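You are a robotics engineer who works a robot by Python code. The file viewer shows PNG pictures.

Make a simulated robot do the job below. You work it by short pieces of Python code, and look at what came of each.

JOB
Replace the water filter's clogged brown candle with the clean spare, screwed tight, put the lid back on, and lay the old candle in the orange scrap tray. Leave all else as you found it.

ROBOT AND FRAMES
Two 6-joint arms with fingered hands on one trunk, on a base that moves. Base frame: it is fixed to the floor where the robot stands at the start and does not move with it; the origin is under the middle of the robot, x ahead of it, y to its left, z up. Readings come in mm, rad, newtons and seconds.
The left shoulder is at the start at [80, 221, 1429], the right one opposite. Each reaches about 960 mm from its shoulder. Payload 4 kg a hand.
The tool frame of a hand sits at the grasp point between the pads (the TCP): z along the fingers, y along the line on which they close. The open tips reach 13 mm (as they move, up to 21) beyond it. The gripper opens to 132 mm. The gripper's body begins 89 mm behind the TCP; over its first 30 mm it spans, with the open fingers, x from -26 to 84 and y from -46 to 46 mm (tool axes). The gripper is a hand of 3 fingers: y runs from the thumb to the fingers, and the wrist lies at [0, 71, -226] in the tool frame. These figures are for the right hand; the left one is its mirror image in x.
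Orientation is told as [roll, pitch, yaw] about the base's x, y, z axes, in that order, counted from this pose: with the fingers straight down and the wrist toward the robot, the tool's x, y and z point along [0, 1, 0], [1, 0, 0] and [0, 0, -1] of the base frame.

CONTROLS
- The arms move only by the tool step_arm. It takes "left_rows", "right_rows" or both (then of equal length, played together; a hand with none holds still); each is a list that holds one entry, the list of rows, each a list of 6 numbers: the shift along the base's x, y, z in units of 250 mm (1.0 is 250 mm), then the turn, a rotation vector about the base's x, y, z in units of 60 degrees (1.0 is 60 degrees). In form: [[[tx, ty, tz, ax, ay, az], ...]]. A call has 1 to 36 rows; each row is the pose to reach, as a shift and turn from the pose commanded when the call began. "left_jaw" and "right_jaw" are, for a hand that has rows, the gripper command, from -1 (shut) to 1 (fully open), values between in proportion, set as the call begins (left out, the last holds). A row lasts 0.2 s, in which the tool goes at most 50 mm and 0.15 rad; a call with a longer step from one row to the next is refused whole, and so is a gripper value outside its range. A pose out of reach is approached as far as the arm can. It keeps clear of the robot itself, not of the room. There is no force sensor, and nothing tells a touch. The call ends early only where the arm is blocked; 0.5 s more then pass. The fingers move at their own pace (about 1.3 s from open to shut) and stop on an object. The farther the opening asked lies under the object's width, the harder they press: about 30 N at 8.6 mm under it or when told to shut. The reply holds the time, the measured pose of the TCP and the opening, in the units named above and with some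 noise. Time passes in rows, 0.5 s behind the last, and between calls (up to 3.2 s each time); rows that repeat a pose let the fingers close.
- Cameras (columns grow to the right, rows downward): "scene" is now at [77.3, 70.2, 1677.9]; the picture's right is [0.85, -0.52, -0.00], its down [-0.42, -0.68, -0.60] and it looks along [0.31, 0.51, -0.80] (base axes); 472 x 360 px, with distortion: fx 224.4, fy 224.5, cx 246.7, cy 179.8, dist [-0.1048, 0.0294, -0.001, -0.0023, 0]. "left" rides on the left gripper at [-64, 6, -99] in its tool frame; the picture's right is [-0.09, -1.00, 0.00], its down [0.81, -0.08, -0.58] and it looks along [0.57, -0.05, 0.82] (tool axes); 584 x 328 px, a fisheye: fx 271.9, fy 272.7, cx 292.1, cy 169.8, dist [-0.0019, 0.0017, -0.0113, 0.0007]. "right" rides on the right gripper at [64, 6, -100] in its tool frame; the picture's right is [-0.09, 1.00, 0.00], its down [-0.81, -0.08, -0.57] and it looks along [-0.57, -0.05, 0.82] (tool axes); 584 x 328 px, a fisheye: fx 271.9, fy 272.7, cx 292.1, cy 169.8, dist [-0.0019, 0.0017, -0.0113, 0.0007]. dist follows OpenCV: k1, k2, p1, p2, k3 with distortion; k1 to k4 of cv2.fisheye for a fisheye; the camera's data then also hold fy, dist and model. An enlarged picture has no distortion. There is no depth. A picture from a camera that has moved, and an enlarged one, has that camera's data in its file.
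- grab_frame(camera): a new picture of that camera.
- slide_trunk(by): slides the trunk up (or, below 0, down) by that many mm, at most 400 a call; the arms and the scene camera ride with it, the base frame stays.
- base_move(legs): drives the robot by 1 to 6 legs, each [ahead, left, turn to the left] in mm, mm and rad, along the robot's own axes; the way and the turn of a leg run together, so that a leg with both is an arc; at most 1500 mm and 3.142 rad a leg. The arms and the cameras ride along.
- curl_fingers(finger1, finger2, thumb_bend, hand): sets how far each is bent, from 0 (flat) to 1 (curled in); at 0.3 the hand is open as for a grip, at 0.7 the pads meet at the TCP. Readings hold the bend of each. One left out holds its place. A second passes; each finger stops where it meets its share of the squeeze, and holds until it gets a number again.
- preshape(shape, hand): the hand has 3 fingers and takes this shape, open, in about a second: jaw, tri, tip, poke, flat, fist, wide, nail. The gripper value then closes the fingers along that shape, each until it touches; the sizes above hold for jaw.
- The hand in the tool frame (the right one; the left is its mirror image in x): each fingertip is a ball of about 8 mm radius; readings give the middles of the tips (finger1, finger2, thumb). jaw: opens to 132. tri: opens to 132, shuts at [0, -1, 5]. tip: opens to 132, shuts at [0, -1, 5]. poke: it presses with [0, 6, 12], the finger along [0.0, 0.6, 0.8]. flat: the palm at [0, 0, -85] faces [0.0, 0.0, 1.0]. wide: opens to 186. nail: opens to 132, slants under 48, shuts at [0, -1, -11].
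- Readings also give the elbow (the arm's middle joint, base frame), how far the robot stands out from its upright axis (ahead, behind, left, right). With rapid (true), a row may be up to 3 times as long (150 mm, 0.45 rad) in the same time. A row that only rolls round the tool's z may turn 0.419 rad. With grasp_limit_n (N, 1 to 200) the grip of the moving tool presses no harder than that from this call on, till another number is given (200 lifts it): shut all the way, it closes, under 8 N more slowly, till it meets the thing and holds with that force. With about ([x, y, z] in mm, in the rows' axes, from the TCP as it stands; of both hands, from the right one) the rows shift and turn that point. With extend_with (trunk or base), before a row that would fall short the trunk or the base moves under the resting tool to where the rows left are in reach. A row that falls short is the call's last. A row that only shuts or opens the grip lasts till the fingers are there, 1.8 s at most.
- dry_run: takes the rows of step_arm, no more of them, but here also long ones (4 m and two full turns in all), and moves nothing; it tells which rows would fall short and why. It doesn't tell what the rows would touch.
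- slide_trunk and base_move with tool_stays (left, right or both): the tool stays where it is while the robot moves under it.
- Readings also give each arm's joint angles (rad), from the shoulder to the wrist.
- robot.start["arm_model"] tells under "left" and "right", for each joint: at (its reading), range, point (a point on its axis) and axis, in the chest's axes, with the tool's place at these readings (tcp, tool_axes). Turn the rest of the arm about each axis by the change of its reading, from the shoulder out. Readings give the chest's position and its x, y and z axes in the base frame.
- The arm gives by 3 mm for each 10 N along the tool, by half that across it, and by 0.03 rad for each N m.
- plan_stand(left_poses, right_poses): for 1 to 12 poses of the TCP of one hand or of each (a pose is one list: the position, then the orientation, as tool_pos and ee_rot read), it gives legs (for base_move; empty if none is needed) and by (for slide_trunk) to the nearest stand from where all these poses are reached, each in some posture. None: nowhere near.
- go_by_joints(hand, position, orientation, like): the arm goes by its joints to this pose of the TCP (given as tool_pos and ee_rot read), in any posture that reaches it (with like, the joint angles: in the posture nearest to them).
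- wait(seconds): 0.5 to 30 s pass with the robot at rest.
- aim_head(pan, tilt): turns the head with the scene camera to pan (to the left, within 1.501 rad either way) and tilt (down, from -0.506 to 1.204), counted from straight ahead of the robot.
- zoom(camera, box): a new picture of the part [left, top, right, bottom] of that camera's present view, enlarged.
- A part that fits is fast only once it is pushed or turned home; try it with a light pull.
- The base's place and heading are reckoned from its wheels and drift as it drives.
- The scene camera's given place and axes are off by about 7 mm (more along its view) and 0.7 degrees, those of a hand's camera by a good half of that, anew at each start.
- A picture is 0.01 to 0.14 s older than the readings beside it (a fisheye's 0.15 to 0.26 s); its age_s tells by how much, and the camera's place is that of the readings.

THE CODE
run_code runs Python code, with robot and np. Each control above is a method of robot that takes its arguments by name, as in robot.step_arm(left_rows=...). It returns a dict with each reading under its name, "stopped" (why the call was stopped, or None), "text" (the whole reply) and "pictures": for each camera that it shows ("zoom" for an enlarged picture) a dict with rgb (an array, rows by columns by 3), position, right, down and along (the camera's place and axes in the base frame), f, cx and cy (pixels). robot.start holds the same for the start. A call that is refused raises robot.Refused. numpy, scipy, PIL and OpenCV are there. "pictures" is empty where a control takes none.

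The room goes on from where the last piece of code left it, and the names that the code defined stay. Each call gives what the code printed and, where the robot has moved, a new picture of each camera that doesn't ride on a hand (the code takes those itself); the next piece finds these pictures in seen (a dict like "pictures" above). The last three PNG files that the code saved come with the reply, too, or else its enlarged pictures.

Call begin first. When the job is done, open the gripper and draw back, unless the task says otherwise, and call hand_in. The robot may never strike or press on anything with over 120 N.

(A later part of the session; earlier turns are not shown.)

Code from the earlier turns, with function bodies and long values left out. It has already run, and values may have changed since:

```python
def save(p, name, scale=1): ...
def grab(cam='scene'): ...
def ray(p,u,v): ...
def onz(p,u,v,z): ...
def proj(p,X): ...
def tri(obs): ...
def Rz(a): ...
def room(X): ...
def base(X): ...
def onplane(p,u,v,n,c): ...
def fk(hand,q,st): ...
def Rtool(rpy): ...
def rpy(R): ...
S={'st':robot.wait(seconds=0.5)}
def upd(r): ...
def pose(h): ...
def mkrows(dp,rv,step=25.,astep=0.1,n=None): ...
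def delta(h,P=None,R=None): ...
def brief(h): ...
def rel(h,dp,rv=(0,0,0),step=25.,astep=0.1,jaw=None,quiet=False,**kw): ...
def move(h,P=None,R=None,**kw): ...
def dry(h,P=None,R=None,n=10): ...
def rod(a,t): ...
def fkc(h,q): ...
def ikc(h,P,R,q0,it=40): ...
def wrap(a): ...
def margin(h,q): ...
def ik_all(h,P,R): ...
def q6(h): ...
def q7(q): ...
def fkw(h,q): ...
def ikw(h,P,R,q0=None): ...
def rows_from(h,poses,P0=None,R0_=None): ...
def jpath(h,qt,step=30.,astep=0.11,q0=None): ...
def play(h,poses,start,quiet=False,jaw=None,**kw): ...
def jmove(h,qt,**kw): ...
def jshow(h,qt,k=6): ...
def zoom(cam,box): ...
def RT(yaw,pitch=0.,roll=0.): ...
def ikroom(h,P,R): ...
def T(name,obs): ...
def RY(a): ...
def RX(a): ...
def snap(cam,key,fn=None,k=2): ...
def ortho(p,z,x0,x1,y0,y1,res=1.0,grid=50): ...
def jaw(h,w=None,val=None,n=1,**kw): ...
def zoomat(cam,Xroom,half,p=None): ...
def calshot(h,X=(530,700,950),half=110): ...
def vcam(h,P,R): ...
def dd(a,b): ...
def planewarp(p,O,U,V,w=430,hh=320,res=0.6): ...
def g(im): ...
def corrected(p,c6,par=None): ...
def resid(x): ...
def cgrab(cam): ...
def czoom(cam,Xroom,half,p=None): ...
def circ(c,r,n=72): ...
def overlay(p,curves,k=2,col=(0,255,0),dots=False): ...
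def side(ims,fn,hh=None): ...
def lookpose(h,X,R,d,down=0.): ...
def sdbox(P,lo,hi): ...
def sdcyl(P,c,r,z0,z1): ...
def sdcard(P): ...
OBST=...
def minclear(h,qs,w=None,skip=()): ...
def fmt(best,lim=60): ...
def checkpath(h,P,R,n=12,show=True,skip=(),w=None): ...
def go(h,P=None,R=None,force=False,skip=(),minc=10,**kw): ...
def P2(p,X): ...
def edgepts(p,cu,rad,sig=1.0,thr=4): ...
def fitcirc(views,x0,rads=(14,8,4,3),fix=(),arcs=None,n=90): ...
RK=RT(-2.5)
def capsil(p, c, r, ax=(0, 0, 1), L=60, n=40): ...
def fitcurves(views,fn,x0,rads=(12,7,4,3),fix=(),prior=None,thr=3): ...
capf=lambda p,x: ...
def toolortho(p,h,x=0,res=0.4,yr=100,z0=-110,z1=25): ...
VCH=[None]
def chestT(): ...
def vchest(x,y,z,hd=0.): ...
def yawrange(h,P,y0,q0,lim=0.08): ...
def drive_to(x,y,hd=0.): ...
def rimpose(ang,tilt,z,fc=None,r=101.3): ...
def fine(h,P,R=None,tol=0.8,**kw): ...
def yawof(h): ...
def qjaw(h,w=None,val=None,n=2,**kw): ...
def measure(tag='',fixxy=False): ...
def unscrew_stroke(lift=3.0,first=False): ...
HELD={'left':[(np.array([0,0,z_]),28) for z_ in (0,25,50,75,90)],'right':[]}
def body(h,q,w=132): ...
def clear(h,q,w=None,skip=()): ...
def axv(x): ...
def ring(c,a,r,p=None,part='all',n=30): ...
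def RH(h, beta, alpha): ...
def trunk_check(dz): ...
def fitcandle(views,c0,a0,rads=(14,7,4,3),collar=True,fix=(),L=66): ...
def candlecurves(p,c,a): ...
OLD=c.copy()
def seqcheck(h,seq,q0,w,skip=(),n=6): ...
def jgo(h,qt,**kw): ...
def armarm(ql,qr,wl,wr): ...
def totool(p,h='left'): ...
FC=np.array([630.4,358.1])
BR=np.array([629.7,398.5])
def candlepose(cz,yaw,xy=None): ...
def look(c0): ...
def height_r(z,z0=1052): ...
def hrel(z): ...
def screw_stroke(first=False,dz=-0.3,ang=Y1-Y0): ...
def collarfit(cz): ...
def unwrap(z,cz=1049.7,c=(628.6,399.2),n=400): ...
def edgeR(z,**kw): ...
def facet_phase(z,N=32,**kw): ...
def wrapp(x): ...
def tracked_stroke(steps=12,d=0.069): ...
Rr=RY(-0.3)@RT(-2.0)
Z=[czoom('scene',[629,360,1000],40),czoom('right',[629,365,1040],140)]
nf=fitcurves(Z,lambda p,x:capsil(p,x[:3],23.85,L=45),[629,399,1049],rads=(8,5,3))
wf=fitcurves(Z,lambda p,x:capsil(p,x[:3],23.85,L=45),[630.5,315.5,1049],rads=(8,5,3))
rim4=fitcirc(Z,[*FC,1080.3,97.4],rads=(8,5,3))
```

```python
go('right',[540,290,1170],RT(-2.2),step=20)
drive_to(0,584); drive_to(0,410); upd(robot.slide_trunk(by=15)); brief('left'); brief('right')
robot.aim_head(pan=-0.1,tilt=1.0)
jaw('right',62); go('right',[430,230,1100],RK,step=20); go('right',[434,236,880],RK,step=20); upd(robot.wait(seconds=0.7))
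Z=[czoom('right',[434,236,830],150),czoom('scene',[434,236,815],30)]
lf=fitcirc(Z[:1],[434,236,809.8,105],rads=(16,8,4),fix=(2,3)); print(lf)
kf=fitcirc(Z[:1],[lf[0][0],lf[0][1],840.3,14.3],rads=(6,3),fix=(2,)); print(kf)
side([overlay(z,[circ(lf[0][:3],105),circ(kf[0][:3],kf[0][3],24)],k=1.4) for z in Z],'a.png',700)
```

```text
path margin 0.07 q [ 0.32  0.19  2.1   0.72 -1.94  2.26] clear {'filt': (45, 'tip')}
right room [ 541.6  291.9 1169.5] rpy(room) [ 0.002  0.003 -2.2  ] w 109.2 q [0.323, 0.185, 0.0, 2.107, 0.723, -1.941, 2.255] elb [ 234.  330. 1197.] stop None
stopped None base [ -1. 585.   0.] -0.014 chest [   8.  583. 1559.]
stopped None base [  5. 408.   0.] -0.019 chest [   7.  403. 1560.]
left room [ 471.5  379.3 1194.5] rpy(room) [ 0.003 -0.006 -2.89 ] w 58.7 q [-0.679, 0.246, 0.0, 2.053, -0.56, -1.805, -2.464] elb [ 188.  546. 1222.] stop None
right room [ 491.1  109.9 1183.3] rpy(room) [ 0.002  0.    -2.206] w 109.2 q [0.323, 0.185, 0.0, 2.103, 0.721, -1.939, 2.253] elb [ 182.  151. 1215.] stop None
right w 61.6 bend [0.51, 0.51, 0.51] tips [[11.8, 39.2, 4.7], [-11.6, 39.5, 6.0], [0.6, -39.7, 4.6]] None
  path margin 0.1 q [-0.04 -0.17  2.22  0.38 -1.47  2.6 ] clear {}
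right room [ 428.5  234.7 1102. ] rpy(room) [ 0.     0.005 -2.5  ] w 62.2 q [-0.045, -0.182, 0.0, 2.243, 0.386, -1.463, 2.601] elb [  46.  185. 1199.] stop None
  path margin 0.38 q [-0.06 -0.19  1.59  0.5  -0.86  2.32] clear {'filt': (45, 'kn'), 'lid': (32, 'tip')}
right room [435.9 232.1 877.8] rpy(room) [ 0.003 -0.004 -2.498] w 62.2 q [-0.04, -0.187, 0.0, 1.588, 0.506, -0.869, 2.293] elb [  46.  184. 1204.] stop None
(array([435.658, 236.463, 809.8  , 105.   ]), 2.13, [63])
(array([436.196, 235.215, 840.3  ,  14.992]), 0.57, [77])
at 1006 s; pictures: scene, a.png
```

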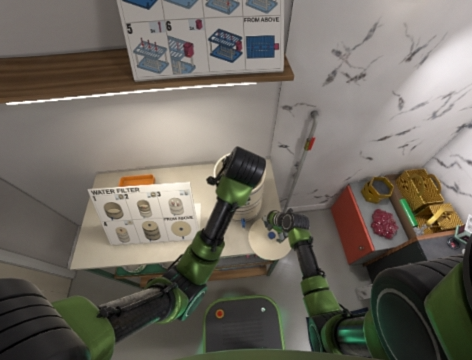

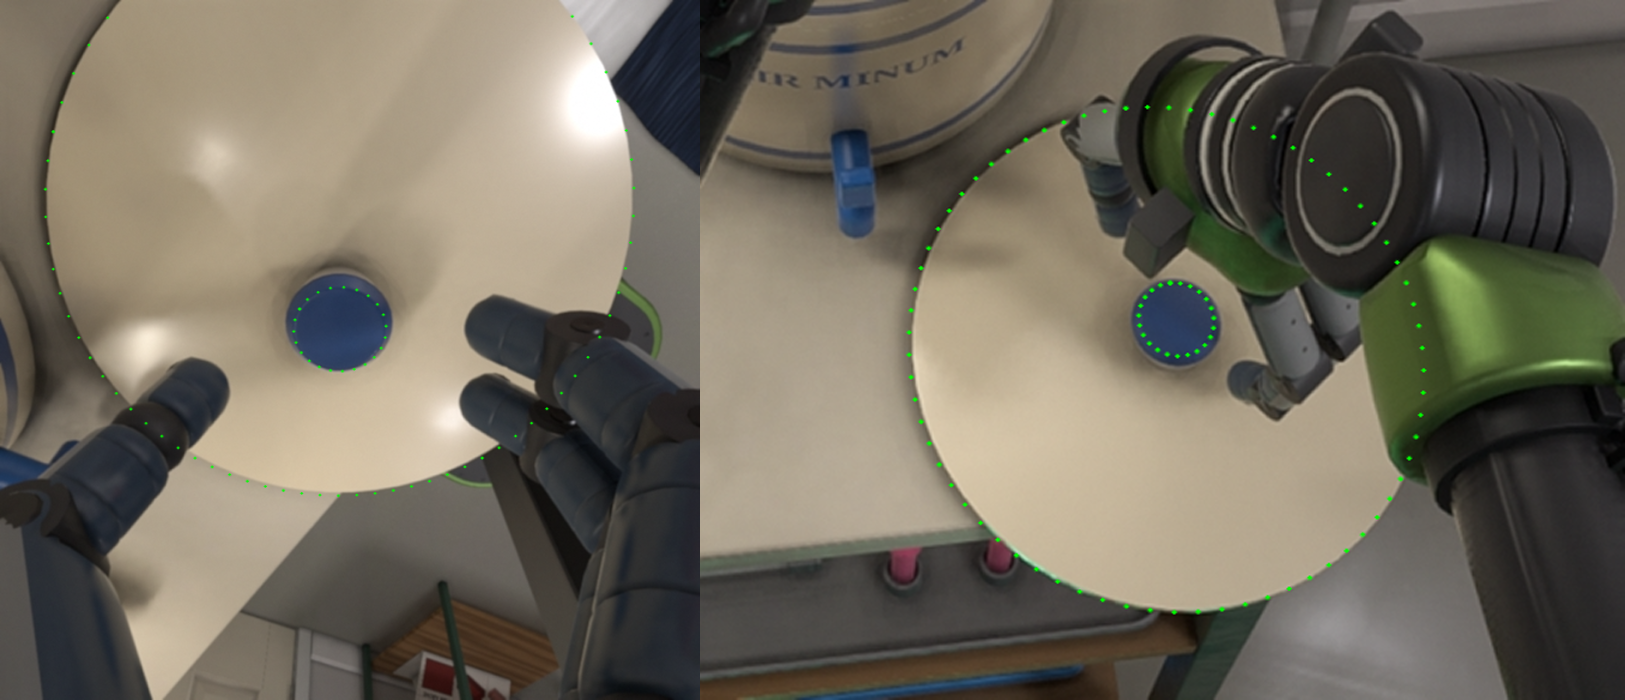

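```python
jaw('left',132)
Rl=RT(3.5); Pl=lookpose('left',[630,360,1060],Rl,280); print(Pl)
go('left',Pl,Rl,step=20); upd(robot.wait(seconds=0.7)); zl=czoom('left',[630,360,1070],125)
go('left',[560,560,1170],RX(-0.5)@RT(3.6),step=20); upd(robot.wait(seconds=0.7)); zl2=czoom('left',[630,360,1070],110); zs=czoom('scene',[630,360,1060],32)
rim5=fitcirc([zl,zl2,zs],[631,359,1080,97.5],rads=(10,5,3)); print(rim5)
fine('right',[436,235.5,831.5],RK,skip=('lid',),step=6,tol=0.6)
z=czoom('right',[436,235.5,835],110); kf=fitcirc([z],[436,235.5,840.3,15],rads=(10,5,3),fix=(2,)); print(kf)
side([overlay(x,[circ(rim5[0][:3],rim5[0][3])],k=1.2) for x in (zl,zl2)]+[overlay(z,[circ(kf[0][:3],kf[0][3],30)],k=1.2)],'a.png')
```

```text
left w 130.8 bend [0.3, 0.3, 0.31] tips [[-11.4, 73.8, 4.6], [12.0, 73.7, 5.5], [0.6, -75.1, 4.2]] None
[ 588.973  446.719 1190.6  ]
  path margin 0.22 q [-0.41  0.4   1.79 -0.47 -1.65 -2.52] clear {}
left room [ 588.3  445.8 1189.8] rpy(room) [ 0.002  0.003 -2.785] w 130.8 q [-0.426, 0.393, 0.0, 1.813, -0.483, -1.66, -2.519] elb [ 248.  550. 1243.] stop None
  path margin 0.36 q [ 0.06  0.19  1.99  0.14 -1.57 -2.52] clear {}
left room [ 559.2  561.5 1171.3] rpy(room) [ 0.458 -0.214 -2.733] w 130.8 q [0.059, 0.188, 0.0, 2.012, 0.143, -1.583, -2.515] elb [ 195.  633. 1214.] stop None
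(array([ 630.284,  360.473, 1079.066,   97.812]), 0.61, [90, 90, 90])
right room [436.  236.2 833.3] rpy(room) [-0.002  0.001 -2.497] w 62.2 q [-0.045, -0.145, 0.0, 1.407, 0.583, -0.747, 2.192] elb [  63.  182. 1198.] stop None
(array([437.217, 235.474, 840.3  ,  16.931]), 0.55, [59])
at 1017 s; pictures: scene, a.png
```

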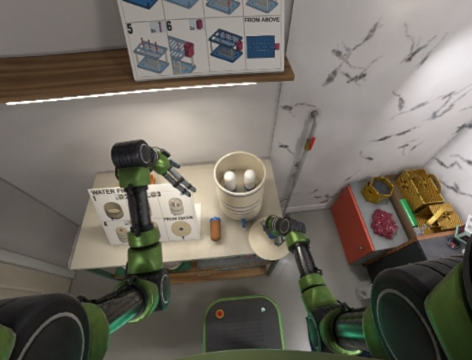

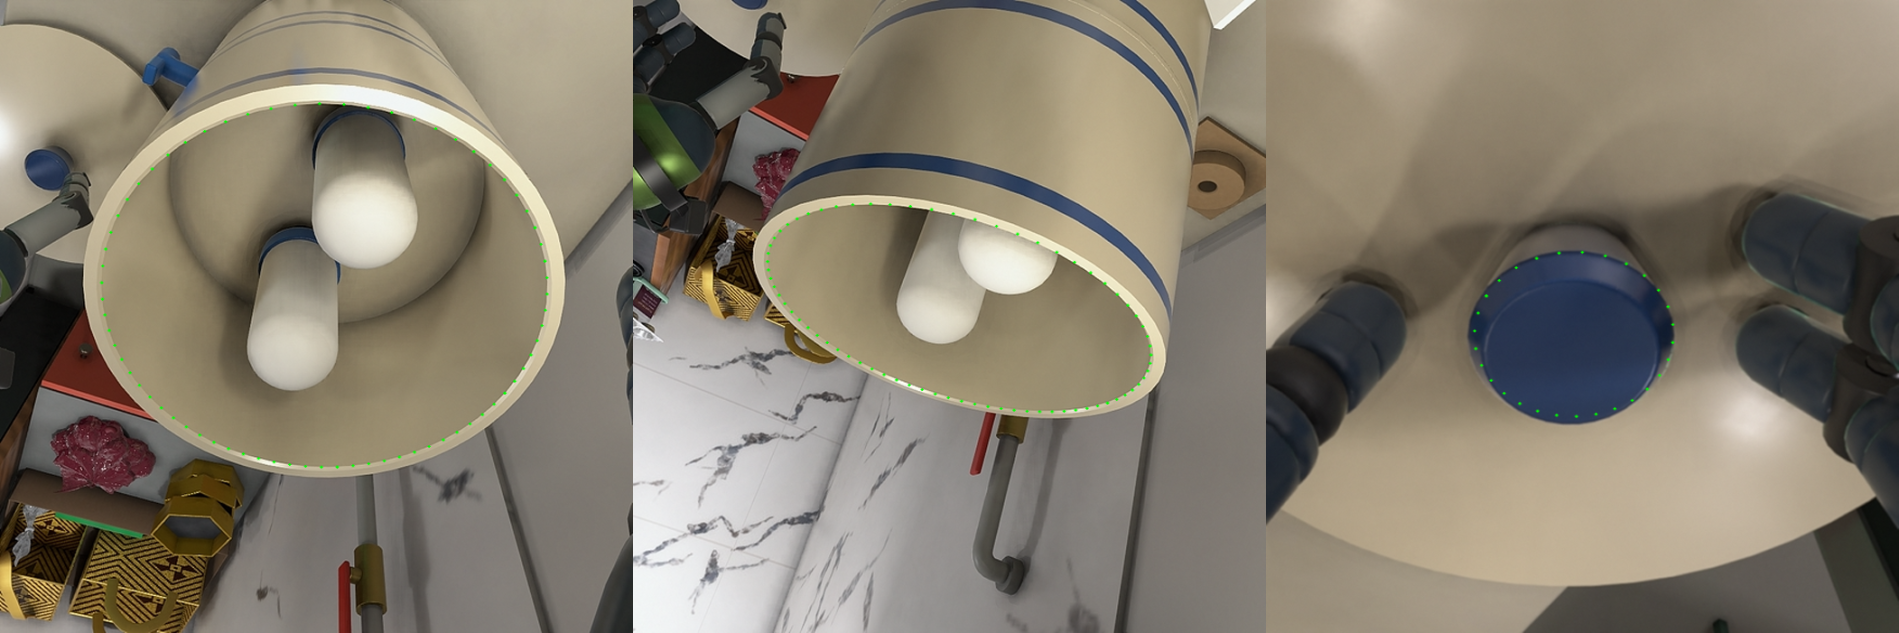

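```python
rel('right',[0,0,2.5])
jaw('right',val=-1,n=3,grasp_limit_n=7); jaw('right',val=-1,n=3,grasp_limit_n=20); brief('right')
rel('right',base([-3,-2,20]),step=4); print(S['st']['right_fingertips'],S['st']['right_width'])
del OBST['lid']
go('right',[414,222,900],RK,step=10)
go('right',[414,222,1150],RK,step=15); print(S['st']['right_fingertips'],S['st']['right_width'])
go('left',[560,620,1140],RX(-0.75)@RT(3.55),step=20)
go('right',[630,360,1140],RK,step=12); upd(robot.wait(seconds=0.7)); print(S['st']['right_fingertips'],S['st']['right_width'])
Z=[czoom('left',[630,360,1100],105),czoom('scene',[630,360,1100],32),czoom('right',[630,360,1125],160)]
side([z['rgb'] for z in Z],'a.png')
```

```text
right room [435.5 236.8 835.2] rpy(room) [-0.004  0.001 -2.497] w 62.2 q [-0.045, -0.148, 0.0, 1.415, 0.581, -0.754, 2.197] elb [  63.  187. 1200.] stop None
right w 25.7 bend [0.62, 0.62, 0.63] tips [[12.2, 22.4, 4.7], [-11.7, 21.4, 5.1], [-0.1, -22.4, 4.1]] None
right w 26.2 bend [0.62, 0.63, 0.62] tips [[12.2, 22.4, 4.7], [-12.2, 19.8, 4.8], [-0.3, -20.3, 4.3]] None
right room [436.6 235.8 835.2] rpy(room) [-0.004 -0.001 -2.497] w 26.2 q [-0.045, -0.148, 0.0, 1.417, 0.578, -0.756, 2.201] elb [  63.  184. 1200.] stop None
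right room [433.5 234.2 855.5] rpy(room) [-0.004  0.001 -2.497] w 26.2 q [-0.038, -0.176, 0.0, 1.504, 0.552, -0.808, 2.236] elb [  50.  182. 1200.] stop None
[[12.2, 22.4, 4.7], [-12.2, 19.8, 4.8], [-0.3, -20.3, 4.3]] 26.2
  path margin 0.71 q [-0.   -0.25  1.71  0.51 -0.94  2.29] clear {'table': (49, 'tip'), 'filt': (51, 'kn')}
right room [414.1 221.3 899.6] rpy(room) [ 0.002 -0.002 -2.505] w 26.2 q [0.0, -0.26, 0.0, 1.714, 0.506, -0.93, 2.288] elb [  19.  183. 1206.] stop None
  path margin 0.2 q [-0.01 -0.14  2.36  0.4  -1.63  2.64] clear {}
right room [ 415.2  223.  1149.1] rpy(room) [-0.004  0.004 -2.497] w 25.7 q [0.003, -0.155, 0.0, 2.372, 0.414, -1.625, 2.625] elb [  57.  185. 1199.] stop None
[[12.3, 21.0, 5.0], [-12.2, 19.8, 4.8], [-0.1, -20.7, 3.6]] 25.7
  path margin 0.3 q [ 0.32  0.18  1.83  0.52 -1.46 -2.7 ] clear {'card': (40, 'tip')}
left room [ 561.8  619.5 1140.3] rpy(room) [ 0.707 -0.27  -2.838] w 130.8 q [0.318, 0.166, 0.0, 1.85, 0.52, -1.463, -2.695] elb [ 184.  657. 1212.] stop None
  path margin 0.21 q [-0.28  0.42  1.6   0.24 -1.37  2.8 ] clear {'shelf': (42, 'wrist'), 'filt': (44, 'tip')}
right room [ 629.4  358.4 1140.1] rpy(room) [ 0.005  0.    -2.495] w 25.3 q [-0.281, 0.405, 0.0, 1.635, 0.244, -1.382, 2.793] elb [ 257.  233. 1246.] stop None
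[[12.0, 21.7, 3.8], [-12.4, 18.5, 4.6], [-0.1, -20.7, 3.6]] 25.3
at 1037 s; pictures: scene, a.png
```

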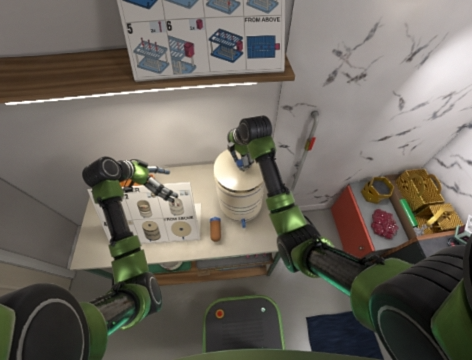

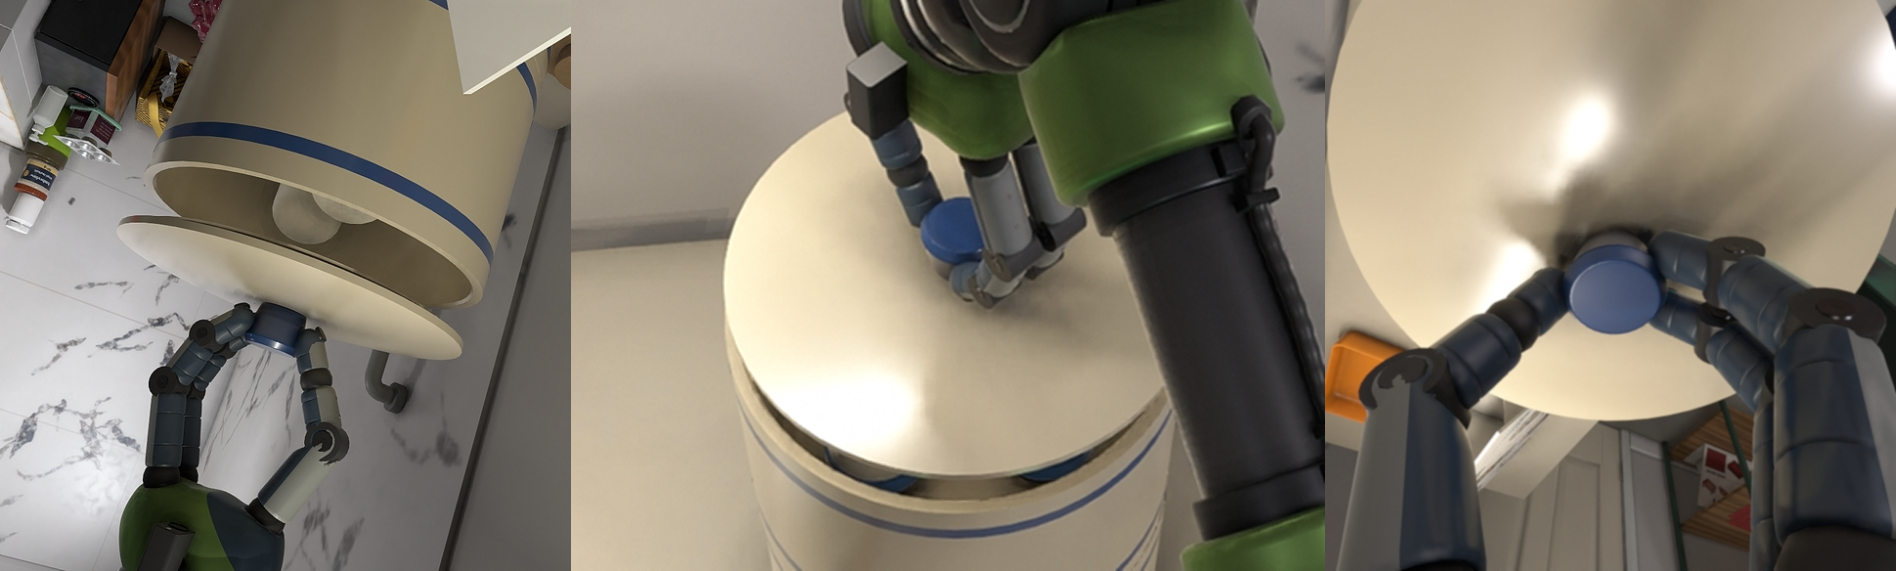

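```python
def tcirc(x,r=105,n=90,a0=0,a1=2*np.pi):
    nrm=np.array([x[3],x[4],1.]); nrm/=np.linalg.norm(nrm); u=np.cross([0,1,0],nrm); u/=np.linalg.norm(u); v=np.cross(nrm,u); t=np.linspace(a0,a1,n)
    return np.array(x[:3])+r*(np.cos(t)[:,None]*u+np.sin(t)[:,None]*v)
def fitlid(Z,x0,rads=(14,8,4,3)):
    return fitcurves(Z,lambda p,x:[tcirc(x)],x0,rads=rads)
P=room(pose('right')[0])
lf=fitlid(Z,[P[0],P[1],P[2]-24,0,0]); print(lf,P)
def band(p,x):
    o=room(p['position']); a=np.arctan2(o[1]-x[1],o[0]-x[0]); return [tcirc([x[0],x[1],x[2],0,0],105,50,a-1.1,a+1.1)]
rf=fitcurves(Z[:2],band,[630.3,360.4,1080],rads=(5,3)); print(rf)
side([overlay(z,[tcirc(lf[0])]+(band(z,rf[0]) if i<2 else []),k=1.3) for i,z in enumerate(Z)],'a.png')
```

```text
(array([ 629.239,  357.165, 1114.325,   -0.001,    0.011]), 0.61, [90, 58, 51]) [ 630.114  358.415 1139.1  ]
(array([ 630.464,  360.163, 1082.083]), 0.3, [50, 49])
at 1037 s; pictures: a.png
```

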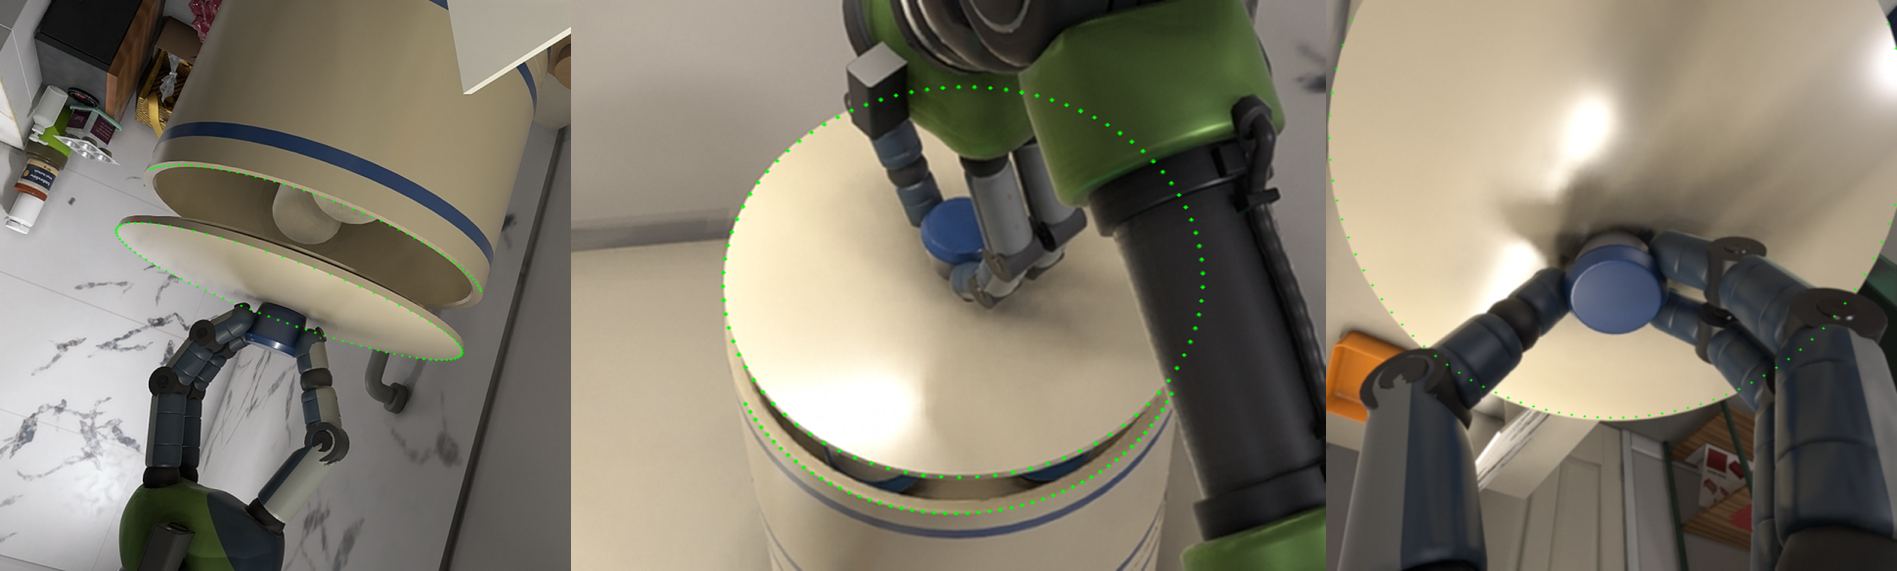

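```python
rel('right',base([1.2,2.8,-19.5]),step=5); upd(robot.wait(seconds=0.7))
Z=[czoom('left',[630,360,1090],105),czoom('scene',[630,360,1090],32),czoom('right',[630,360,1105],160)]
lf=fitlid(Z,[630.4,360,1095,0,0.01],rads=(6,4,3)); print(lf)
side([overlay(z,[tcirc(lf[0])],k=1.3) for i,z in enumerate(Z[:2])],'a.png')
```

```text
right room [ 631.4  361.5 1121.1] rpy(room) [ 0.005 -0.001 -2.495] w 25.3 q [-0.284, 0.394, 0.0, 1.595, 0.241, -1.332, 2.784] elb [ 251.  234. 1246.] stop None
(array([ 630.876,  358.864, 1095.169,   -0.003,    0.008]), 0.46, [85, 62, 52])
at 1040 s; pictures: scene, a.png
```

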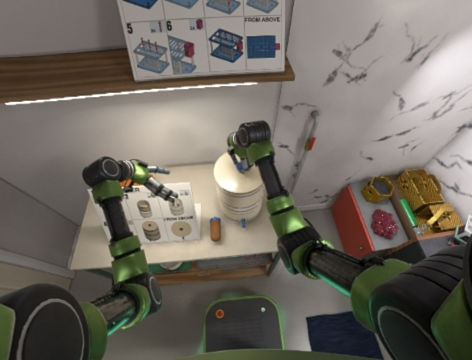

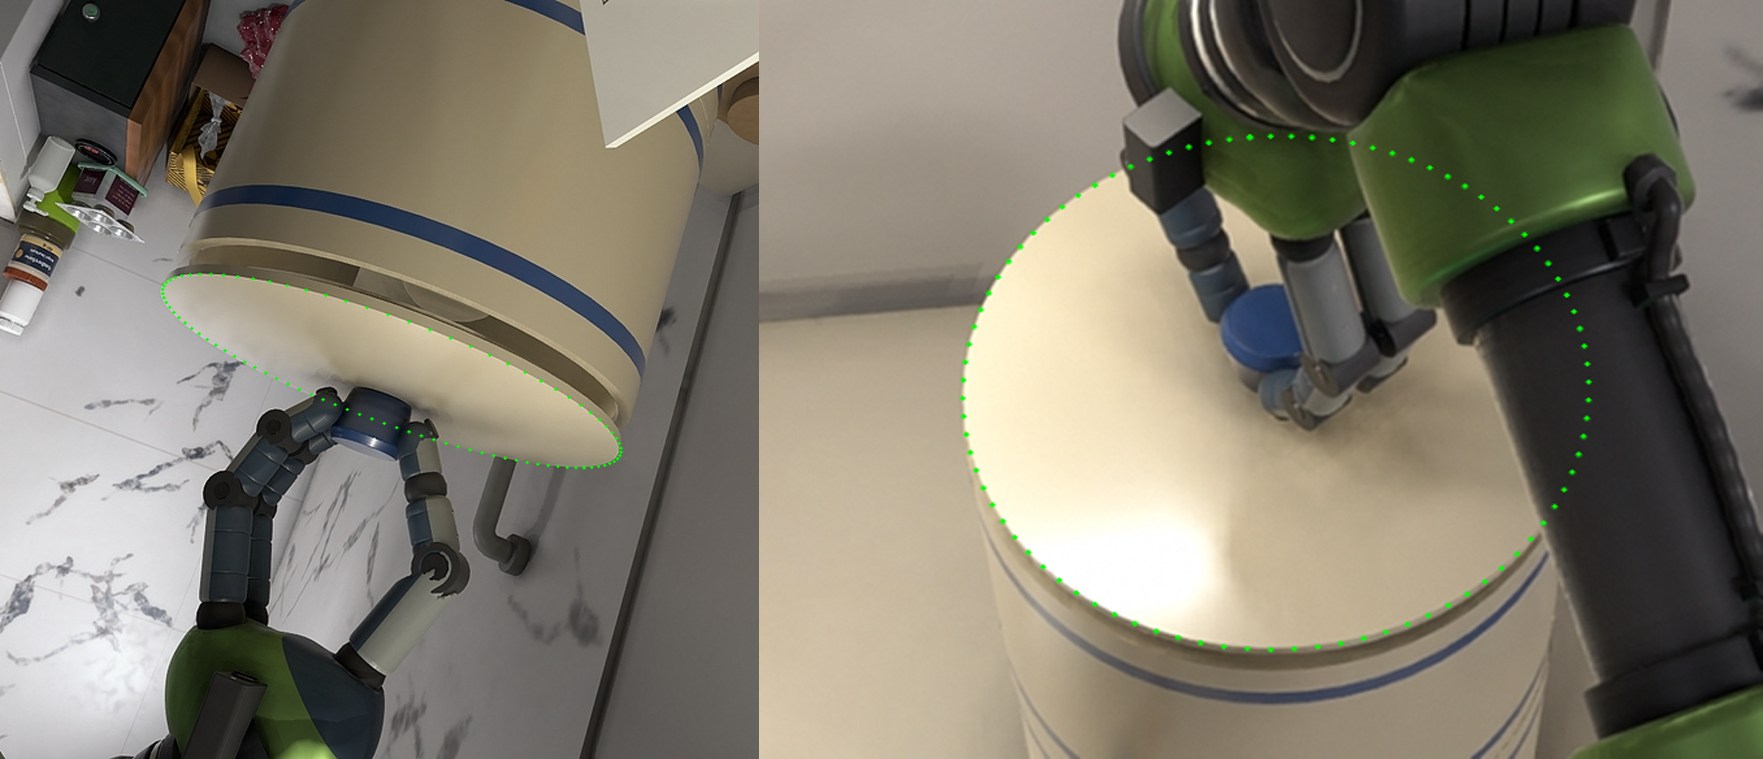

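```python
rel('right',base([-0.3,1.0,-7]),step=1.5); rel('right',[0,0,-6],step=1.5); upd(robot.wait(seconds=0.7)); brief('right'); print(S['st']['right_fingertips'])
Z=[czoom('left',[630,360,1085],105),czoom('scene',[630,360,1085],32),czoom('right',[630,360,1095],160)]
lf=fitlid(Z,[630.4,360,1085.3,0,0.0],rads=(5,3)); print(lf)
side([overlay(z,[],k=1.5) for i,z in enumerate(Z[:2])],'a.png')
```

```text
right room [ 630.6  360.9 1114.9] rpy(room) [ 0.005 -0.001 -2.495] w 25.3 q [-0.286, 0.389, 0.0, 1.585, 0.243, -1.316, 2.78] elb [ 254.  231. 1243.] stop None
right room [ 629.7  361.6 1109.2] rpy(room) [ 0.005 -0.001 -2.495] w 25.3 q [-0.288, 0.386, 0.0, 1.574, 0.243, -1.3, 2.779] elb [ 251.  233. 1246.] stop None
right room [ 629.5  361.5 1109.2] rpy(room) [ 0.005 -0.001 -2.495] w 25.4 q [-0.288, 0.384, 0.0, 1.576, 0.243, -1.302, 2.779] elb [ 250.  232. 1242.] stop None
[[12.0, 21.7, 3.8], [-12.4, 18.5, 4.6], [-0.1, -20.7, 3.6]]
(array([ 629.786,  360.43 , 1083.841,    0.004,   -0.001]), 0.4, [82, 62, 49])
at 1043 s; pictures: scene, a.png
```

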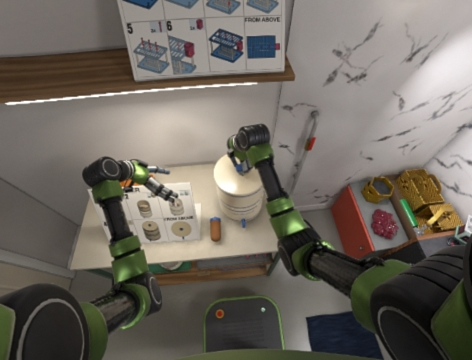

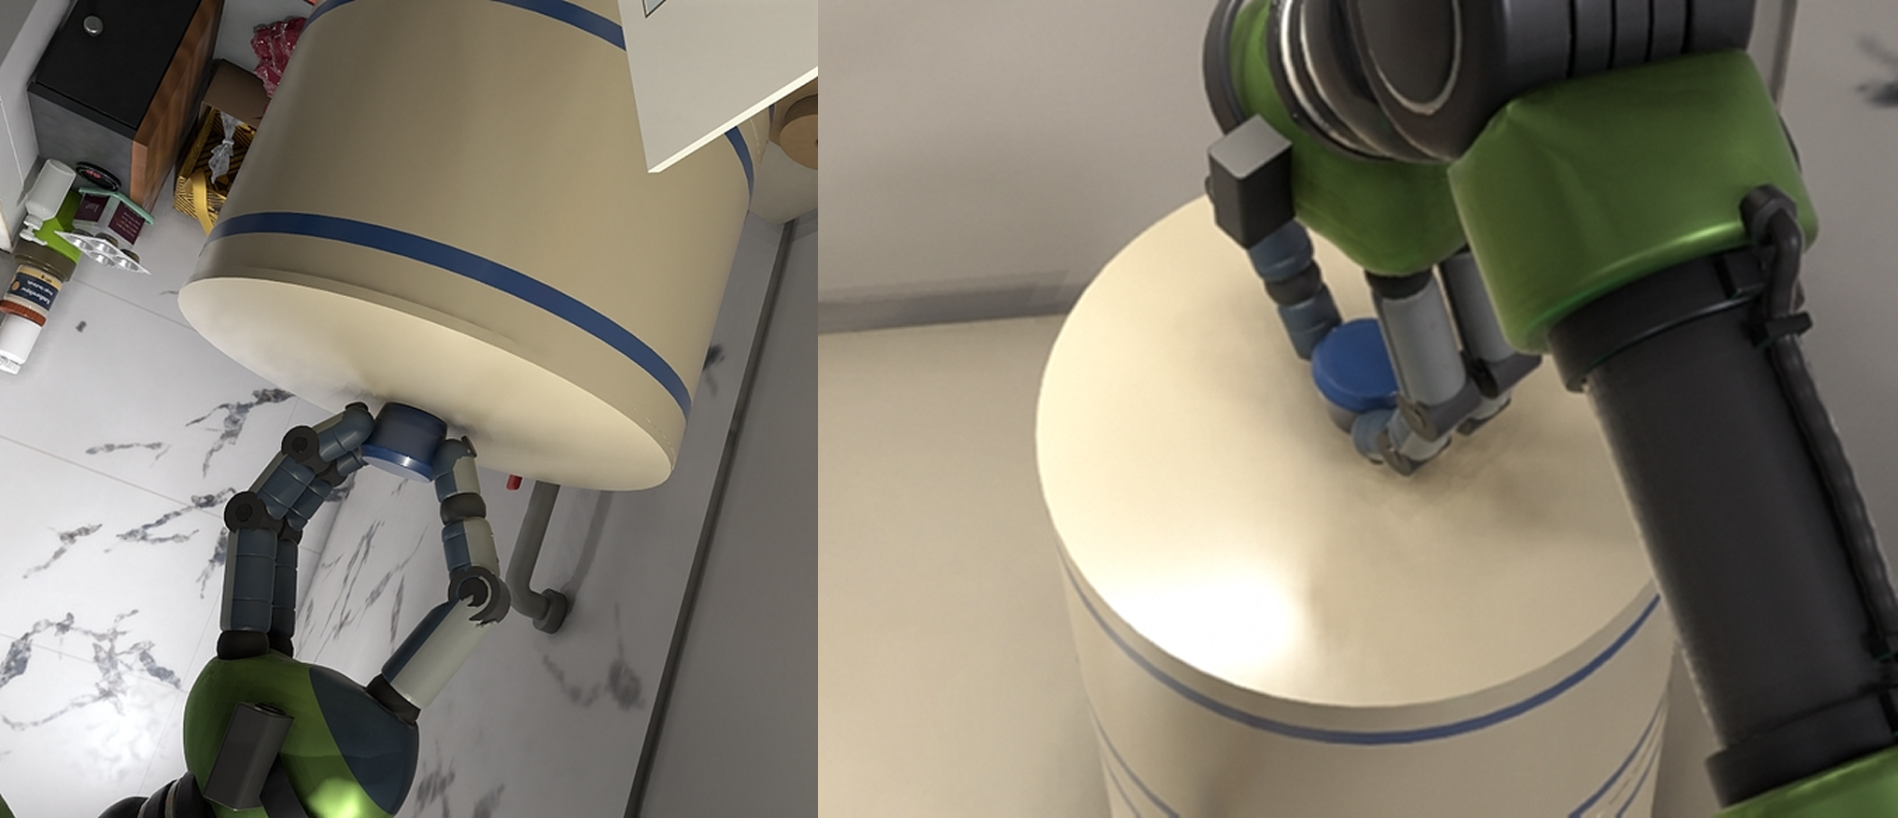

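```python
rel('right',[0,0,-3],step=1.5); rel('right',[0,0,3.5],step=1.5)
jaw('right',45,n=3); jaw('right',66,n=2)
rel('right',[0,0,40],step=8)
go('right',[520,220,1180],RK,step=20); upd(robot.wait(seconds=0.7))
Z=[czoom('left',[630,360,1040],120),czoom('scene',[630,360,1000],42)]
lf=fitlid(Z,[630.4,360,1084.3,0,0.0],rads=(5,3)); print(lf)
side([overlay(z,[],k=1.5) for i,z in enumerate(Z[:2])],'a.png')
```

```text
right room [ 627.9  361.5 1108.5] rpy(room) [ 0.006  0.002 -2.495] w 25.8 q [-0.288, 0.384, 0.0, 1.571, 0.243, -1.295, 2.777] elb [ 250.  232. 1242.] stop None
right room [ 628.   361.5 1108.7] rpy(room) [ 0.006 -0.002 -2.495] w 25.9 q [-0.288, 0.386, 0.0, 1.573, 0.243, -1.3, 2.779] elb [ 249.  235. 1244.] stop None
right w 45.4 bend [0.57, 0.56, 0.57] tips [[12.1, 30.4, 5.6], [-11.9, 30.9, 4.8], [-0.2, -31.4, 3.9]] None
right w 65.4 bend [0.5, 0.5, 0.5] tips [[11.7, 41.5, 4.9], [-11.4, 39.9, 5.2], [0.4, -42.1, 3.8]] None
right room [ 627.9  360.  1149.5] rpy(room) [ 0.006 -0.001 -2.495] w 65.4 q [-0.288, 0.417, 0.0, 1.642, 0.237, -1.4, 2.803] elb [ 257.  234. 1247.] stop None
  path margin 0.21 q [-0.01  0.17  2.11  0.4  -1.68  2.66] clear {'shelf': (45, 'wrist'), 'filt': (56, 'tip')}
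right room [ 520.2  225.2 1180. ] rpy(room) [-0.001  0.001 -2.504] w 65.4 q [-0.007, 0.157, 0.0, 2.126, 0.401, -1.679, 2.662] elb [ 177.  183. 1210.] stop None
(array([ 630.417,  360.131, 1083.904,    0.001,    0.   ]), 0.28, [85, 90])
at 1052 s; pictures: scene, a.png
```

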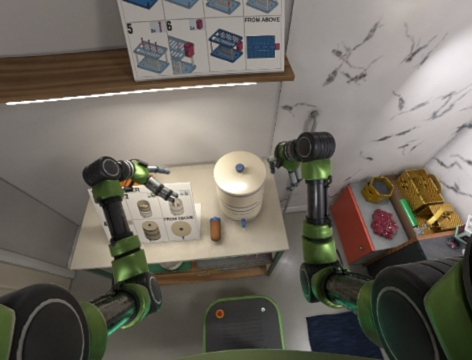

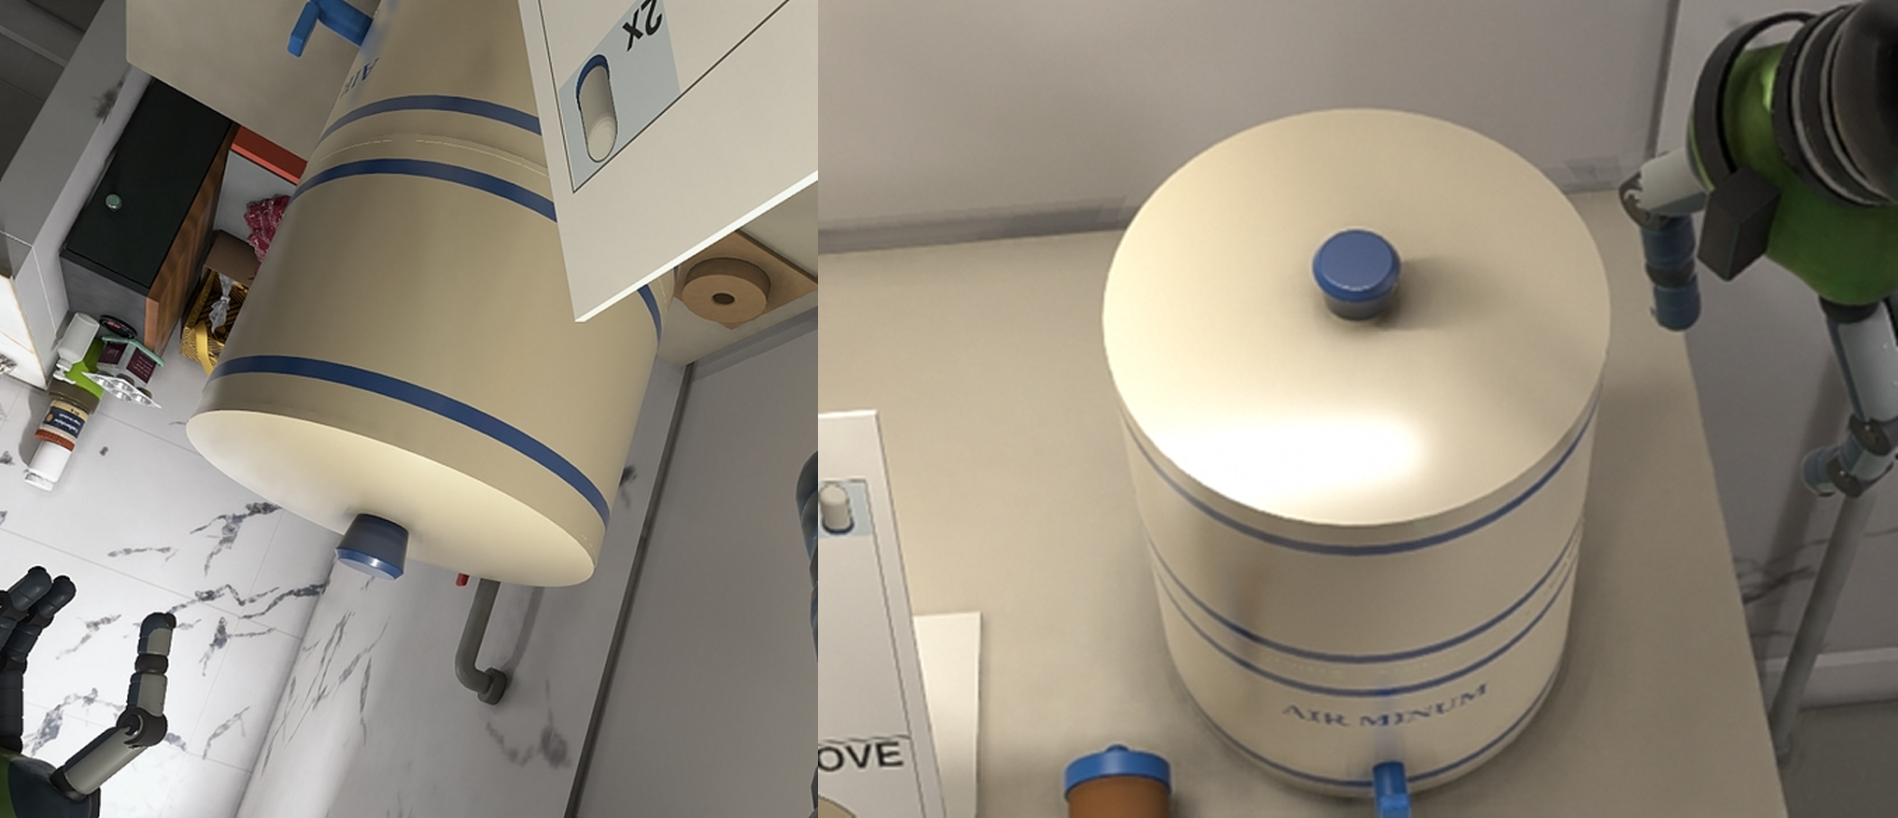

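```python
OBST['filt']=lambda P:np.minimum(sdcyl(P,[630,360],105,797,1090),sdcyl(P,[630,360],18,797,1116))
OBST['cardbase']=lambda P:np.minimum(sdbox(P,[452,563,797],[645,990,806]),sdbox(P,[480,890,797],[600,905,900]))
OBST['sidewall']=lambda P:1700-P[:,1]
TR=np.array([763,905,829.])
for al_ in (0.6,0.8,1.0):
  for be_ in (-1.57,-1.3,-1.05):
    R=RH('left',be_,al_); d=np.array([np.cos(be_),np.sin(be_),0]); P=TR-d*10
    res=[]
    for (x,y,z) in [(60,900,1300),(60,1000,1300),(60,1100,1250),(60,1200,1250)]:
        vchest(x,y,z); s_=[(q,m) for q,m in ikroom('left',P,R) if m>0]
        res.append((y,s_[0][1],int(min(v[0] for k,v in clear('left',s_[0][0],64,('table',)).items()))) if s_ else (y,None))
    print(al_,be_,res)
VCH[0]=None
```

```text
0.6 -1.57 [(900, None), (1000, None), (1100, None), (1200, None)]
0.6 -1.3 [(900, None), (1000, None), (1100, None), (1200, None)]
0.6 -1.05 [(900, 0.24, 45), (1000, 0.41, 45), (1100, 0.51, 45), (1200, None)]
0.8 -1.57 [(900, None), (1000, None), (1100, None), (1200, None)]
0.8 -1.3 [(900, None), (1000, None), (1100, None), (1200, None)]
0.8 -1.05 [(900, 0.19, 51), (1000, 0.36, 51), (1100, 0.45, 51), (1200, None)]
1.0 -1.57 [(900, None), (1000, None), (1100, None), (1200, None)]
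1.0 -1.3 [(900, None), (1000, None), (1100, None), (1200, None)]
1.0 -1.05 [(900, 0.15, 32), (1000, 0.32, 56), (1100, 0.41, 56), (1200, None)]
at 1052 s; pictures: none, as the robot has not moved
```

```python
al_=0.8; be_=-1.1
RG=RH('left',0,al_); RTR=RH('left',be_,al_)
GP=np.array([474,491,829.])
Cg=RG.T@base(np.array([456.6,491,825])-GP); Ag=RG.T@base([-1,0,-0.023])
vchest(0,440,1480); print(ikroom('left',GP,RG)); 
seqcheck('left',[([420,491,950],RG),([474,491,890],RG),(GP,RG)],[-0.3,0,1.6,0.8,-0.6,1.0],64,skip=('old',))
HELD['left']=[(Cg-Ag*d,26) for d in (0,25,50,70)]+[(Cg-Ag*90,7)]
d=np.array([np.cos(be_),np.sin(be_),0]); TP=np.array([763,905,831.])-d*(35-17.4)
for (x,y,z) in [(70,1080,1250),(70,1080,1300),(70,1130,1300)]:
    vchest(x,y,z); print((x,y,z))
    seqcheck('left',[([470,1180,960],RH('left',-0.4,al_)),([700,1120,930],RH('left',-0.6,al_)),([750,1010,905],RH('left',-0.95,al_)),(TP+[0,0,65],RTR),(TP,RTR)],[-0.1,0,1.8,1.2,-1.2,0.3],50)
VCH[0]=None; HELD['left']=[]
```

```text
[(array([-0.386, -0.27 ,  1.598,  0.837, -0.563,  1.119]), 0.88), (array([-0.386, -0.27 ,  1.598, -2.305,  0.563, -2.023]), 0.56)]
0 True [-0.48 -0.46  2.09  0.5  -0.75  1.55] 0.47 {}
1 [-0.39 -0.31  1.81  0.67 -0.69  1.32] 0.52 {'card': (25, 'tip'), 'tap': (50, 'kn')}
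2 [-0.39 -0.27  1.6   0.84 -0.56  1.12] 0.78 {'table': (12, 'tip'), 'card': (12, 'kn'), 'tap': (41, 'kn'), 'cardbase': (25, 'tip')}
(70, 1080, 1250)
0 True [ 0.04 -0.19  2.67  1.01 -1.88  1.48] -0.1 {}
1 [-0.07  0.37  1.85  1.01 -1.8   1.22] 0.02 {}
2 [-0.21  0.63  1.33  1.04 -1.82  0.89] 0.19 {}
3 [-0.33  0.79  1.01  1.02 -1.76  0.74] 0.19 {}
4 [-0.33  0.79  0.83  0.99 -1.66  0.59] 0.26 {'table': (4, 'held'), 'cardbase': (51, 'kn')}
(70, 1080, 1300)
0 True [ 0.04 -0.32  2.58  0.97 -1.76  1.3 ] -0.01 {}
1 [-0.07  0.31  1.78  0.99 -1.73  1.11] 0.1 {}
2 [-0.21  0.6   1.23  1.02 -1.76  0.78] 0.25 {}
3 [-0.33  0.78  0.88  1.   -1.69  0.62] 0.26 {}
4 [-0.33  0.83  0.61  0.99 -1.56  0.43] 0.34 {'table': (4, 'held'), 'cardbase': (51, 'kn')}
(70, 1130, 1300)
0 True [-0.2  -0.3   2.57  0.83 -1.62  1.42] -0.0 {}
1 [-0.17  0.32  1.76  0.94 -1.65  1.15] 0.11 {}
2 [-0.29  0.64  1.17  1.   -1.67  0.8 ] 0.33 {}
3 [-0.4   0.87  0.72  0.99 -1.59  0.6 ] 0.34 {}
4 [-0.4   1.05  0.16  1.02 -1.38  0.28] -9.0 {'table': (4, 'held'), 'cardbase': (50, 'kn')}
at 1052 s; pictures: none, as the robot has not moved
```

```python
jgo('right',[0.9,-0.2,2.3,0.2,-1.7,2.5])
jaw('left',66)
go('left',[470,620,1170],RX(-0.3)@RT(3.6),step=20)
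qa=np.array([-0.3,-0.25,2.35,-0.1,-1.8,-2.5]); jgo('left',qa); qa[5]=1.6; jgo('left',qa)
drive_to(0,440); trunk_check(-95); upd(robot.slide_trunk(by=-95))
s_=[q for q,m in ikroom('left',[410,491,960],RG) if q[4]<0][0]; jgo('left',s_)
go('left',[450,491,900],RG,step=15); upd(robot.wait(seconds=0.7))
robot.aim_head(pan=0.1,tilt=1.0)
Vw=[czoom('left',[490,491,825],110),czoom('scene',[490,491,825],28)]
c,a,e,n=fitcandle(Vw,OLD,[-1,0,-0.023]); print(c,a,e,n)
side([overlay(z,candlecurves(z,c,a),k=1.2) for z in Vw],'a.png')
```

```text
jgo clear {} margin 0.27
right room [ 255.4  -61.3 1102.1] rpy(room) [ 0.097 -0.266  2.883] w 65.4 q [0.901, -0.194, 0.0, 2.288, 0.204, -1.696, 2.501] elb [  58.  213. 1202.] stop None
left w 65.3 bend [0.5, 0.5, 0.5] tips [[-12.0, 40.3, 5.1], [12.4, 41.0, 5.8], [0.1, -43.2, 3.9]] None
  path margin 0.29 q [ 0.12 -0.    2.28  0.01 -1.66 -2.68] clear {'card': (47, 'tip')}
left room [ 469.7  619.8 1169.3] rpy(room) [ 0.273 -0.13  -2.697] w 65.6 q [0.115, -0.012, 0.0, 2.293, 0.009, -1.66, -2.676] elb [ 119.  630. 1200.] stop None
  jgo clear {} margin 0.21
left room [ 321.6  512.8 1108.2] rpy(room) [ 0.12  -0.404 -2.842] w 65.6 q [-0.297, -0.248, 0.0, 2.344, -0.094, -1.798, -2.498] elb [  36.  639. 1207.] stop None
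  jgo clear {} margin 0.21
left room [ 424.1  634.2 1142.7] rpy(room) [-0.418 -0.741  1.597] w 65.6 q [-0.297, -0.253, 0.0, 2.351, -0.103, -1.794, 1.593] elb [  33.  645. 1202.] stop None
stopped None base [ -5. 441.   0.] -0.017 chest [  -1.  442. 1576.]
[({}, {}), ({}, {})]
  jgo clear {} margin 0.42
left room [412.1 492.4 958.7] rpy(room) [-0.766  0.002  1.57 ] w 65.6 q [-0.478, -0.504, 0.0, 2.145, 0.48, -0.747, 1.578] elb [ -47.  727. 1131.] stop None
  path margin 0.44 q [-0.4  -0.39  1.9   0.64 -0.68  1.37] clear {'card': (42, 'tip'), 'old': (28, 'tip')}
left room [450.7 492.1 898.1] rpy(room) [-0.774 -0.004  1.571] w 65.6 q [-0.407, -0.394, 0.0, 1.901, 0.627, -0.665, 1.37] elb [ -16.  701. 1122.] stop None
[459.432 489.196 835.333] [-0.085  0.024 -0.996] 0.73 [50, 71]
at 1080 s; pictures: scene, a.png
```

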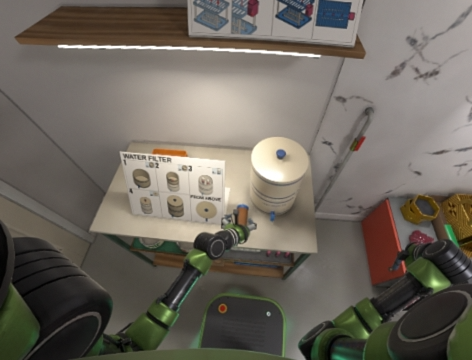

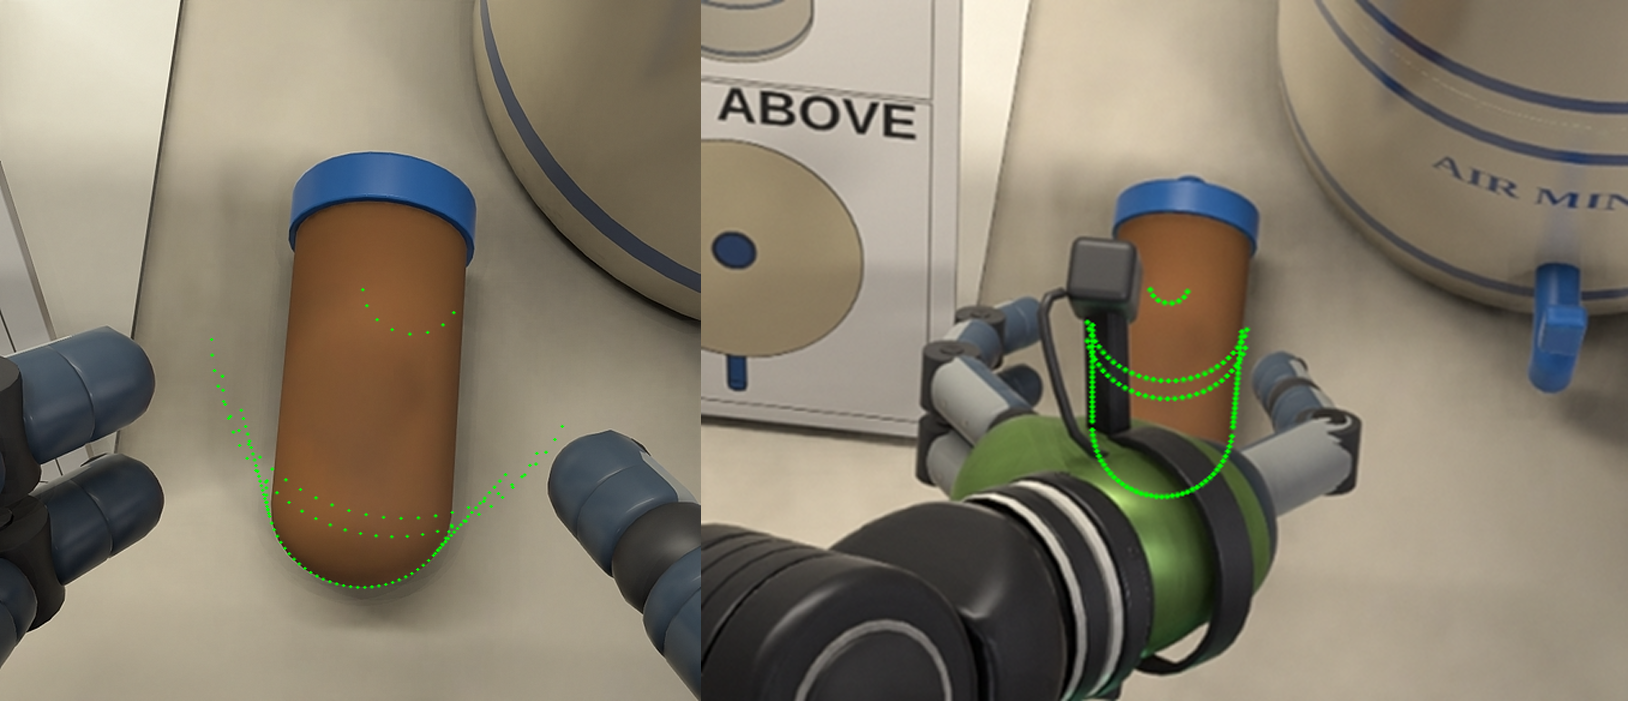

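```python
def flatfit(z,x0,cz=825.2,rads=(25,12,6,3)):
    def fn(p,x):
        a=np.array([-np.cos(x[2]),-np.sin(x[2]),-0.023]); return capsil(p,[x[0],x[1],cz],23.85,a,L=66)
    f=fitcurves([z],fn,x0,rads=rads); x=f[0]
    return np.array([x[0],x[1],cz]),np.array([-np.cos(x[2]),-np.sin(x[2]),-0.023]),x[2],f[1]
c,a,yw,e=flatfit(Vw[0],[457,489,0]); print(c,yw,e)
G=c-a*17.4; G[2]=829.5; RG2=RH('left',yw,al_)
fine('left',G+[0,0,45],RG2,skip=('old',),step=10)
z=czoom('left',c-a*35,130); c,a,yw,e=flatfit(z,[c[0],c[1],yw],rads=(10,5,3)); print(c,yw,e)
side([overlay(z,candlecurves(z,c,a),k=1.4)],'a.png')
```

```text
[459.776 488.852 825.2  ] -0.003571713272212076 0.28
left room [477.3 488.6 874.6] rpy(room) [-0.772 -0.008  1.572] w 65.6 q [-0.374, -0.314, 0.0, 1.773, 0.691, -0.651, 1.285] elb [   6.  689. 1114.] stop None
[461.261 490.296 825.2  ] 0.00415480250802153 0.52
at 1084 s; pictures: scene, a.png
```

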